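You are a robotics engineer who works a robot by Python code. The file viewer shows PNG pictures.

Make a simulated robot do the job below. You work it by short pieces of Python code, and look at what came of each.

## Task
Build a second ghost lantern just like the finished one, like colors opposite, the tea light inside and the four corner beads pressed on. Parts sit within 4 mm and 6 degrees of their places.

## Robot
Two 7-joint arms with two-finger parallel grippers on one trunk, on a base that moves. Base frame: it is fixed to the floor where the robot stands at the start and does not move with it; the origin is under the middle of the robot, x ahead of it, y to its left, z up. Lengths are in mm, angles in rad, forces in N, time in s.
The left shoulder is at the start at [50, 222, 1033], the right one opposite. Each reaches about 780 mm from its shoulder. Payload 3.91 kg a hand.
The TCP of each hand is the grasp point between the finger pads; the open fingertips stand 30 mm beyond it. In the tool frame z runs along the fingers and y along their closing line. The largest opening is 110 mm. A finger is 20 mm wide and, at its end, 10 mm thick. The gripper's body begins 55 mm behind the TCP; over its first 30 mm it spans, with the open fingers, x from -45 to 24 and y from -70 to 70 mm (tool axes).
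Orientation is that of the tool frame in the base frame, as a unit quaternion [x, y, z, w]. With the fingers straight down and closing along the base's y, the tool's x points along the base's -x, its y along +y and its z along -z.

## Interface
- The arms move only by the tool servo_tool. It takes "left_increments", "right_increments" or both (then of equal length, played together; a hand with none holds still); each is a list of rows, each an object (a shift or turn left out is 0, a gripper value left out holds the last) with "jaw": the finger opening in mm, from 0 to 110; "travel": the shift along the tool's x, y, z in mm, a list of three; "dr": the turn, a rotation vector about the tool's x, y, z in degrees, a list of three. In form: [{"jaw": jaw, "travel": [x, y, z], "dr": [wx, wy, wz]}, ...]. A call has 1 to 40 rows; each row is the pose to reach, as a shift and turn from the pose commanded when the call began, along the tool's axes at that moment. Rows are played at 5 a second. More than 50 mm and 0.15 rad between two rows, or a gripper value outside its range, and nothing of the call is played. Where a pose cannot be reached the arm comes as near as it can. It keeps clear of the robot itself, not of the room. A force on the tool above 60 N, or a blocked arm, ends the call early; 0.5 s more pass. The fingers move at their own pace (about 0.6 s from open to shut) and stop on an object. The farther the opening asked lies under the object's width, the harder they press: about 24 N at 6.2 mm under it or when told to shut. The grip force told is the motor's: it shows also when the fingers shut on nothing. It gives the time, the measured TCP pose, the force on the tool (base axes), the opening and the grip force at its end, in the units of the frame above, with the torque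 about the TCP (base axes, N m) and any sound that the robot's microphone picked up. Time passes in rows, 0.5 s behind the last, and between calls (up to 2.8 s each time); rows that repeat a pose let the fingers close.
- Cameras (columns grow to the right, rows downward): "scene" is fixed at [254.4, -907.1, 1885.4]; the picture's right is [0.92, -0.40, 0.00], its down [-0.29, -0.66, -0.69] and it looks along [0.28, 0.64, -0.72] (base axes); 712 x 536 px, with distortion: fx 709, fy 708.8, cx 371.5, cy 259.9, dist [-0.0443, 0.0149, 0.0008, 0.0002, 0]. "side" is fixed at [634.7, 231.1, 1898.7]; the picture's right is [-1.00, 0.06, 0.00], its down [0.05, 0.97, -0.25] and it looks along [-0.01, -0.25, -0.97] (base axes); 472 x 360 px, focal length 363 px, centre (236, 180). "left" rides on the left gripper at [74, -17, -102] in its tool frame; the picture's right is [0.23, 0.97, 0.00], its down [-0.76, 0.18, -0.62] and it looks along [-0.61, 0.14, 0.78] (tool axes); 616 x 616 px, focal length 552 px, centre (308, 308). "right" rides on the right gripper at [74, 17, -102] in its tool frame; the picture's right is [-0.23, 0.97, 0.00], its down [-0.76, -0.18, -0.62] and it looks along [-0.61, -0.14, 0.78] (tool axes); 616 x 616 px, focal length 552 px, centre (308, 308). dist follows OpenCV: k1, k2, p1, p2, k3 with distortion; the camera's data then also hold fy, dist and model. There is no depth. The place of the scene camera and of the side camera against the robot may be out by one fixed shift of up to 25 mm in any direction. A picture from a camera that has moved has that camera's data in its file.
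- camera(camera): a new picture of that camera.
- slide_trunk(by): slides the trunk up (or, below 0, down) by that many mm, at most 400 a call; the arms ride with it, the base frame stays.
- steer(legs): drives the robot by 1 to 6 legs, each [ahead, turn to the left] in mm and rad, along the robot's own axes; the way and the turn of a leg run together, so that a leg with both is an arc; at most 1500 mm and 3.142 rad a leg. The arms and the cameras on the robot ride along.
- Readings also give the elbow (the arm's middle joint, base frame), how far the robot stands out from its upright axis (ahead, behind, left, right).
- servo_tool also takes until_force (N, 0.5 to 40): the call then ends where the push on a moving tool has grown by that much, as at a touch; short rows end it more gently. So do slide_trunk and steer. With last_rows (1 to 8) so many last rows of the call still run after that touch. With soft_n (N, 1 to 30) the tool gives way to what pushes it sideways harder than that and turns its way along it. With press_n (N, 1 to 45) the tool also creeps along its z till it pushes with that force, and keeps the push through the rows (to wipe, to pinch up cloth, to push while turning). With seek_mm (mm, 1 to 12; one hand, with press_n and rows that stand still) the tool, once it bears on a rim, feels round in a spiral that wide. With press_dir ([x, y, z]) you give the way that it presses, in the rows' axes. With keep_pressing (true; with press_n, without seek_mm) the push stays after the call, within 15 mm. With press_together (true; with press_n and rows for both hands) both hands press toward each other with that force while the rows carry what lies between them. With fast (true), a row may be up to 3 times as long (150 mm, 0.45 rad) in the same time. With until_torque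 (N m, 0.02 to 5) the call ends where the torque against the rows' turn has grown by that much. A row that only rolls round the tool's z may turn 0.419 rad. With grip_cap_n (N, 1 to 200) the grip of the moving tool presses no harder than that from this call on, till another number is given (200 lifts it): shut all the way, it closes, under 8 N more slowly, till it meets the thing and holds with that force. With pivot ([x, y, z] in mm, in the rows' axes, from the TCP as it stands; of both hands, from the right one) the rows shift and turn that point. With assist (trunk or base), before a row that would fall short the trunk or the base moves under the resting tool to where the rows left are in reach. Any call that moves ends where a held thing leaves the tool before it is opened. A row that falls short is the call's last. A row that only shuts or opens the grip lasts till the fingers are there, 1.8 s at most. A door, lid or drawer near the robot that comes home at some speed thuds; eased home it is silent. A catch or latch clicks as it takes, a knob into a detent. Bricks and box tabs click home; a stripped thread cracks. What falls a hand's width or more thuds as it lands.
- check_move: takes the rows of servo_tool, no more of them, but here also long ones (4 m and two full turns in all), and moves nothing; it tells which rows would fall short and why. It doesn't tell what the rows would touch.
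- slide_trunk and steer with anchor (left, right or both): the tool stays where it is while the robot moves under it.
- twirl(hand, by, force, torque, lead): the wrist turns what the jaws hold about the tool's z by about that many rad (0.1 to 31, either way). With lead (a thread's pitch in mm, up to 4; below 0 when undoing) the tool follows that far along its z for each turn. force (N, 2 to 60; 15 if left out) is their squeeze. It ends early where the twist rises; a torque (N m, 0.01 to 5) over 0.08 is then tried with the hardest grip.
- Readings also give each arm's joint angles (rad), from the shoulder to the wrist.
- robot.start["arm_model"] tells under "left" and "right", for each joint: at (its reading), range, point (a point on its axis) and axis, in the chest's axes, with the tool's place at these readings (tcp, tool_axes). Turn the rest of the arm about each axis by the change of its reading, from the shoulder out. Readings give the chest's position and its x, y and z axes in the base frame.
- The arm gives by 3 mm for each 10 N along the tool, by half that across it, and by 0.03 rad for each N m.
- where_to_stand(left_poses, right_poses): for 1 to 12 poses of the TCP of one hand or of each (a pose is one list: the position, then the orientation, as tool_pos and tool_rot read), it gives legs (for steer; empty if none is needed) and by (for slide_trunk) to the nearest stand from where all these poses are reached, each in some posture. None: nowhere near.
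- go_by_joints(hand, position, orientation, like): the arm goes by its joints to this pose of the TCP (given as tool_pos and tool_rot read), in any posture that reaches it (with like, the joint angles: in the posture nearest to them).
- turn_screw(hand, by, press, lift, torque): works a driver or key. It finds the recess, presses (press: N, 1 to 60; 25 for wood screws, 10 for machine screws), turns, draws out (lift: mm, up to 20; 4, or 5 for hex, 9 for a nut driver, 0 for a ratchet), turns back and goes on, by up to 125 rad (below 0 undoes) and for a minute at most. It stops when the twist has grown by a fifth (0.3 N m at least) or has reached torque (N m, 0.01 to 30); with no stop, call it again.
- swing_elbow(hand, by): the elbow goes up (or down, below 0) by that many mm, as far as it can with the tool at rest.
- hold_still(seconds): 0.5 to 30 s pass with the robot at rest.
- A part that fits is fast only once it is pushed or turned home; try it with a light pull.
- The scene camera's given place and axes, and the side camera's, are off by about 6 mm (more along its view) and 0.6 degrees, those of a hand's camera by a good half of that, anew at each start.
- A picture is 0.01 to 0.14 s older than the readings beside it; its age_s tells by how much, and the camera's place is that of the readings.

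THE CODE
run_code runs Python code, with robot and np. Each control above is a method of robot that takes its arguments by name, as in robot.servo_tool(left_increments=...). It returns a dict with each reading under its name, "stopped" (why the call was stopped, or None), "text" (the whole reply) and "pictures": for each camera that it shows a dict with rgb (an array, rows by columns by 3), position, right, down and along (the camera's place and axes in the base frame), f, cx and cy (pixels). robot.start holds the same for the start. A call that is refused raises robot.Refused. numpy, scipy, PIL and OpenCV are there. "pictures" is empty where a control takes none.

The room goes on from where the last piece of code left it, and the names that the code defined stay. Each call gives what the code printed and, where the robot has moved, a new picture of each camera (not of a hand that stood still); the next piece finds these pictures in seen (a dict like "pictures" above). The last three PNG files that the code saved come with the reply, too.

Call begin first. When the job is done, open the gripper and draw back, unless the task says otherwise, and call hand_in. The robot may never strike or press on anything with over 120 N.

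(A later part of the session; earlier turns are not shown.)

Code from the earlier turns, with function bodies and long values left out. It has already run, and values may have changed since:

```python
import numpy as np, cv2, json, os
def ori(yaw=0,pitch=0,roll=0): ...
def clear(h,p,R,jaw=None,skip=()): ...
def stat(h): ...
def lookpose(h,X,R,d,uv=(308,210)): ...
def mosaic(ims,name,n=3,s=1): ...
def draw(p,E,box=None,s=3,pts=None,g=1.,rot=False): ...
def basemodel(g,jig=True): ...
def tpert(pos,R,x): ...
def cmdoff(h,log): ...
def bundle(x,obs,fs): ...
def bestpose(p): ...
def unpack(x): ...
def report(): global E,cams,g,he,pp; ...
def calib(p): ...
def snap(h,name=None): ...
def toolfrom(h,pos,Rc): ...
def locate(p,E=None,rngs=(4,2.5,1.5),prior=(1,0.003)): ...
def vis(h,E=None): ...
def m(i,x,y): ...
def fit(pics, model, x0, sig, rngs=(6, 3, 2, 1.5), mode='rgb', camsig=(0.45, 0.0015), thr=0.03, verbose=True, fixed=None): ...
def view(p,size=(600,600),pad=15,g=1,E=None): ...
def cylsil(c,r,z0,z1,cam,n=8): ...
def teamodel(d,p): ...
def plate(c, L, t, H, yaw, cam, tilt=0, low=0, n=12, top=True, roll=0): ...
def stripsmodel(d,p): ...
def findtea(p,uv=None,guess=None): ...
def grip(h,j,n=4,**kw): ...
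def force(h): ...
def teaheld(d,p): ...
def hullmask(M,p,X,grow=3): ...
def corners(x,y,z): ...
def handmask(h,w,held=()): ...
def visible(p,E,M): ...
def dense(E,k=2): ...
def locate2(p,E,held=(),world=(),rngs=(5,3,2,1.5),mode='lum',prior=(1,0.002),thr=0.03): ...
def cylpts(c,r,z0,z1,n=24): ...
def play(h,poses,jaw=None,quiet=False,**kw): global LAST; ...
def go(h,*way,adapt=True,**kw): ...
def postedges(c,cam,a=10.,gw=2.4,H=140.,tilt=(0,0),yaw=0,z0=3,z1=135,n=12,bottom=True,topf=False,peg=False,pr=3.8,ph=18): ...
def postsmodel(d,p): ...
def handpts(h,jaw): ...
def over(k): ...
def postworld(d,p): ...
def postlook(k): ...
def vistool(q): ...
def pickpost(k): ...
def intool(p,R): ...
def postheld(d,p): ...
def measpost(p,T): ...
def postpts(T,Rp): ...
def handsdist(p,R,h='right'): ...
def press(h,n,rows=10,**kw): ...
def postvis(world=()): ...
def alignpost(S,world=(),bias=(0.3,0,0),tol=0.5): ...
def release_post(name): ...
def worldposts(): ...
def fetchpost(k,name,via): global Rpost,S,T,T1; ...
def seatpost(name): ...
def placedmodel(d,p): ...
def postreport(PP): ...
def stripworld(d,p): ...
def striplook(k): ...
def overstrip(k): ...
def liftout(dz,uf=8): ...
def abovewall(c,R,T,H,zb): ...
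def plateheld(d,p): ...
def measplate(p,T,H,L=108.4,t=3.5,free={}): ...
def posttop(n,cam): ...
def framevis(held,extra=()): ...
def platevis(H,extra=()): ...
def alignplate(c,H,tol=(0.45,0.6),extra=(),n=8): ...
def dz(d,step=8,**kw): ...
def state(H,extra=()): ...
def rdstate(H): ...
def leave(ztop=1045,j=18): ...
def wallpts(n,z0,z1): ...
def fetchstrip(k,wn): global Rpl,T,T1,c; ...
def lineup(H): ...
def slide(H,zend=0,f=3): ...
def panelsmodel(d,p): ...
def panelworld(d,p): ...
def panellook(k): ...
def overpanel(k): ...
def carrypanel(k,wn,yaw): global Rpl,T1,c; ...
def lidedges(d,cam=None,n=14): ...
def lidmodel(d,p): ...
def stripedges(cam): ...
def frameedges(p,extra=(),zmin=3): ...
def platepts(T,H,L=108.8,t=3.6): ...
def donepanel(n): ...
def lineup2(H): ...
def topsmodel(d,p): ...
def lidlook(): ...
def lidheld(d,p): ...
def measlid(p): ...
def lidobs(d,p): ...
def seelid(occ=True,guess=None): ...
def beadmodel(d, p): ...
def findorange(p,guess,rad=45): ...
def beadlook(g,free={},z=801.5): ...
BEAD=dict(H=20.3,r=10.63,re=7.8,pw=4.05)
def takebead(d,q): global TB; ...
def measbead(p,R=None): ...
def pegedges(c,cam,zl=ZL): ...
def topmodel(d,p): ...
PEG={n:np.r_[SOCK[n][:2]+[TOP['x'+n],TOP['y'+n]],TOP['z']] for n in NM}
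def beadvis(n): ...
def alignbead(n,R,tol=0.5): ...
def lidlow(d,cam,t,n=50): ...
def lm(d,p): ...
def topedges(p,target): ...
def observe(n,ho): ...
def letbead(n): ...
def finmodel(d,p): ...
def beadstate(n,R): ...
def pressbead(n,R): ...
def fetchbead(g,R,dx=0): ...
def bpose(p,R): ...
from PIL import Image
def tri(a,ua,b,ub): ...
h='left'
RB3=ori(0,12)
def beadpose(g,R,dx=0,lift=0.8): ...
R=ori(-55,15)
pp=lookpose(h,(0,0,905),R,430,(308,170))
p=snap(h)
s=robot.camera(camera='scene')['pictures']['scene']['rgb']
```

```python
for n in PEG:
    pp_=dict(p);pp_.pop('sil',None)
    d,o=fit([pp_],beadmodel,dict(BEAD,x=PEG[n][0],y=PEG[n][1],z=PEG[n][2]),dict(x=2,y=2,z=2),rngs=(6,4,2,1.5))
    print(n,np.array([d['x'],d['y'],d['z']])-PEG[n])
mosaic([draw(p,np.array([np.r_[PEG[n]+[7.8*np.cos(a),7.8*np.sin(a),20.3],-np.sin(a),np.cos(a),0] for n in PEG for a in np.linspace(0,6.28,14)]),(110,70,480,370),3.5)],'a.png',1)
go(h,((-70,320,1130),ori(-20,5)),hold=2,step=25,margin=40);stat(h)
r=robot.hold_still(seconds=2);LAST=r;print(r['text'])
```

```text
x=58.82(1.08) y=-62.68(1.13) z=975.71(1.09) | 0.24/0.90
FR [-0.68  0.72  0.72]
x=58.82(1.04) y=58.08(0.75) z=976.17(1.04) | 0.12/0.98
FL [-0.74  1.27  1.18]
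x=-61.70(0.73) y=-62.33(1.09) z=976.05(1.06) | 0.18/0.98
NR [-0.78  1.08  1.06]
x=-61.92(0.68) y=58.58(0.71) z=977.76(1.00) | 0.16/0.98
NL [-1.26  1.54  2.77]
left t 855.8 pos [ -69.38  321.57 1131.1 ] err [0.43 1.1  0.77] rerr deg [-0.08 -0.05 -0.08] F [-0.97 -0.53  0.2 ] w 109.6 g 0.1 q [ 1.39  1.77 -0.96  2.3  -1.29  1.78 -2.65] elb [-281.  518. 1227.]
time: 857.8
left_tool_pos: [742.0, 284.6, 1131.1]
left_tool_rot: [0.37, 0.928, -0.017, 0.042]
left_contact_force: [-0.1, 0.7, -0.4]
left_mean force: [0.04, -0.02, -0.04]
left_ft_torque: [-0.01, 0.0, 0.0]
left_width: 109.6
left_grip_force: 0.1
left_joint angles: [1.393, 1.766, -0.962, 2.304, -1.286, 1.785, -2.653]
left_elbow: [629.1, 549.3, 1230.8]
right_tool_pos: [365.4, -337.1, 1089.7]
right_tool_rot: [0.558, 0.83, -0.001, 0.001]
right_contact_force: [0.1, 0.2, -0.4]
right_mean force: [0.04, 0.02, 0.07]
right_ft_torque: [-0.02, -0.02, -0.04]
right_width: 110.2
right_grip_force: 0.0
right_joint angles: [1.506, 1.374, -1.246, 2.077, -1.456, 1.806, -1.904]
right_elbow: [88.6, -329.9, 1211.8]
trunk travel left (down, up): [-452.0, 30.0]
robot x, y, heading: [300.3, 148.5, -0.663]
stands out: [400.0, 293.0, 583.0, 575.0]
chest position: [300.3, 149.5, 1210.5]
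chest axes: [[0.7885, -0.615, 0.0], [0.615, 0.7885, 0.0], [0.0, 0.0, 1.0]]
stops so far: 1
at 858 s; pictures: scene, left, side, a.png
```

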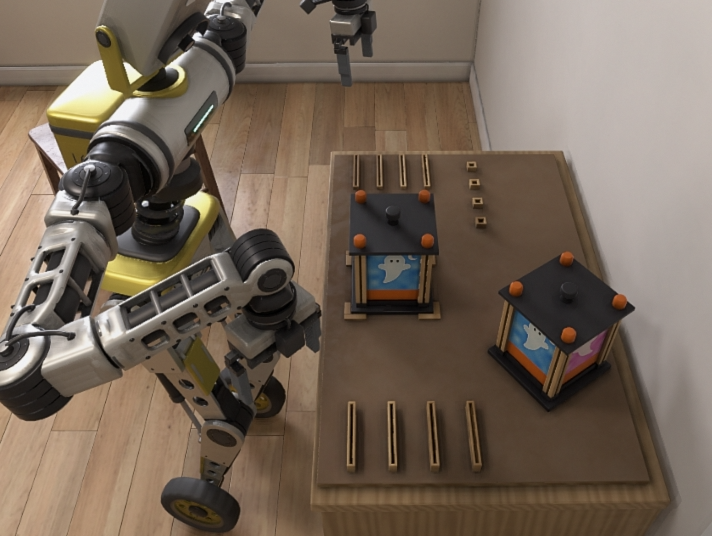

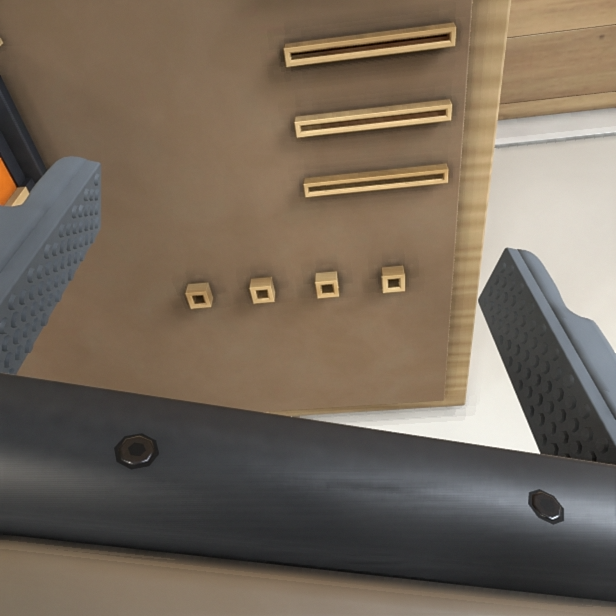

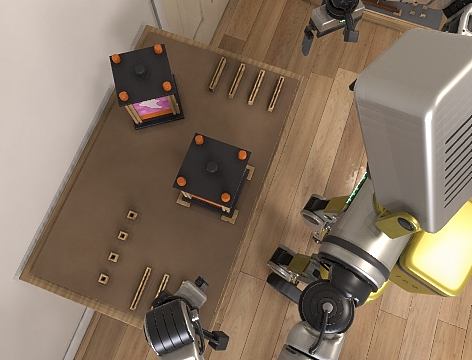

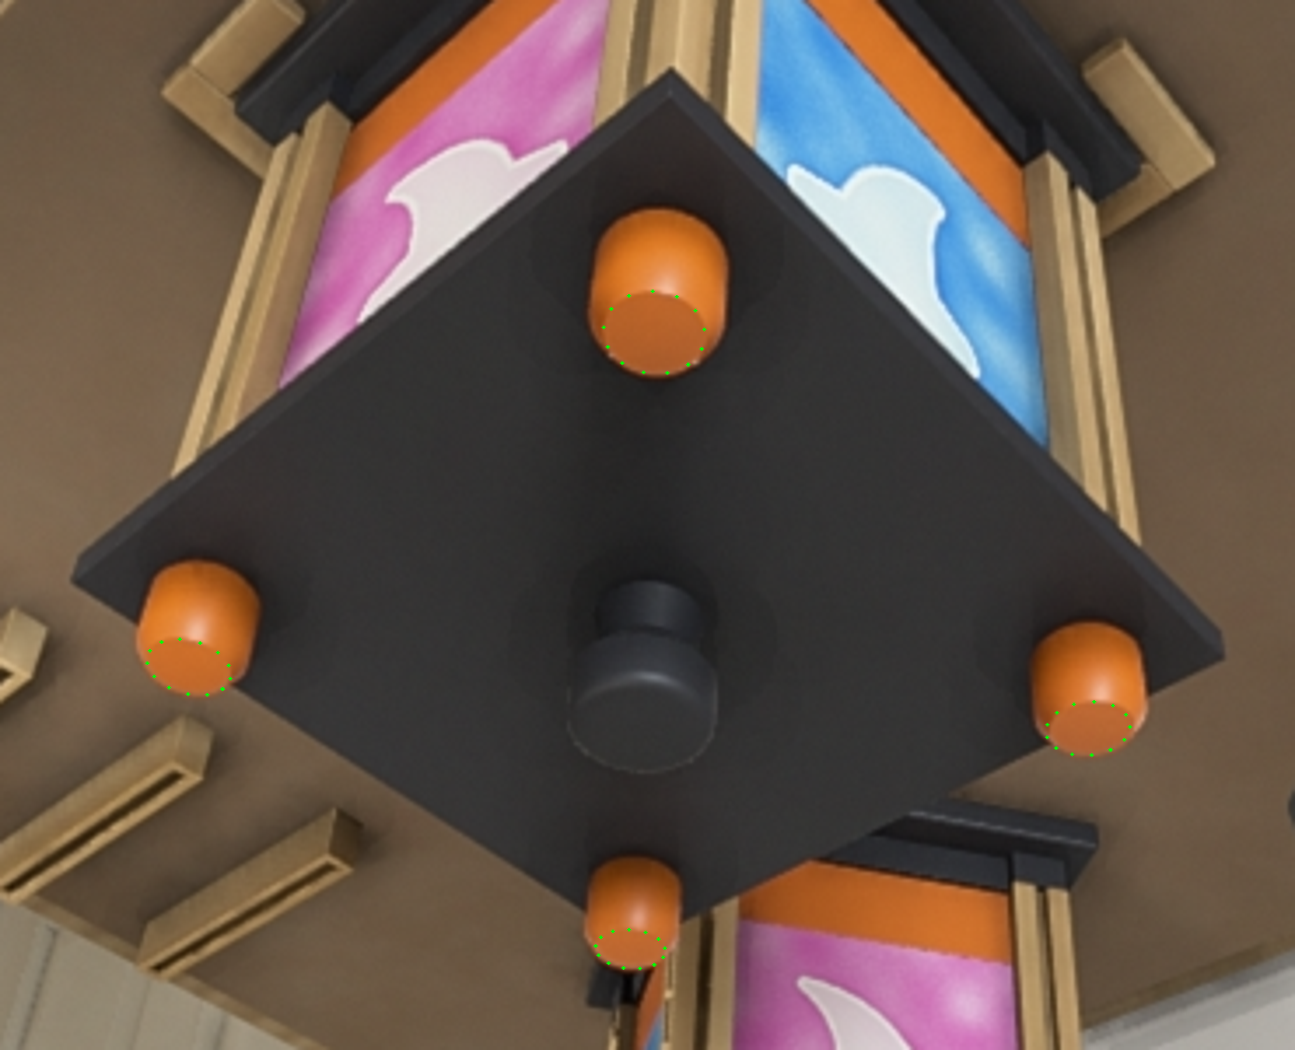

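Request:
hand_in()

```text
Handed in.
```

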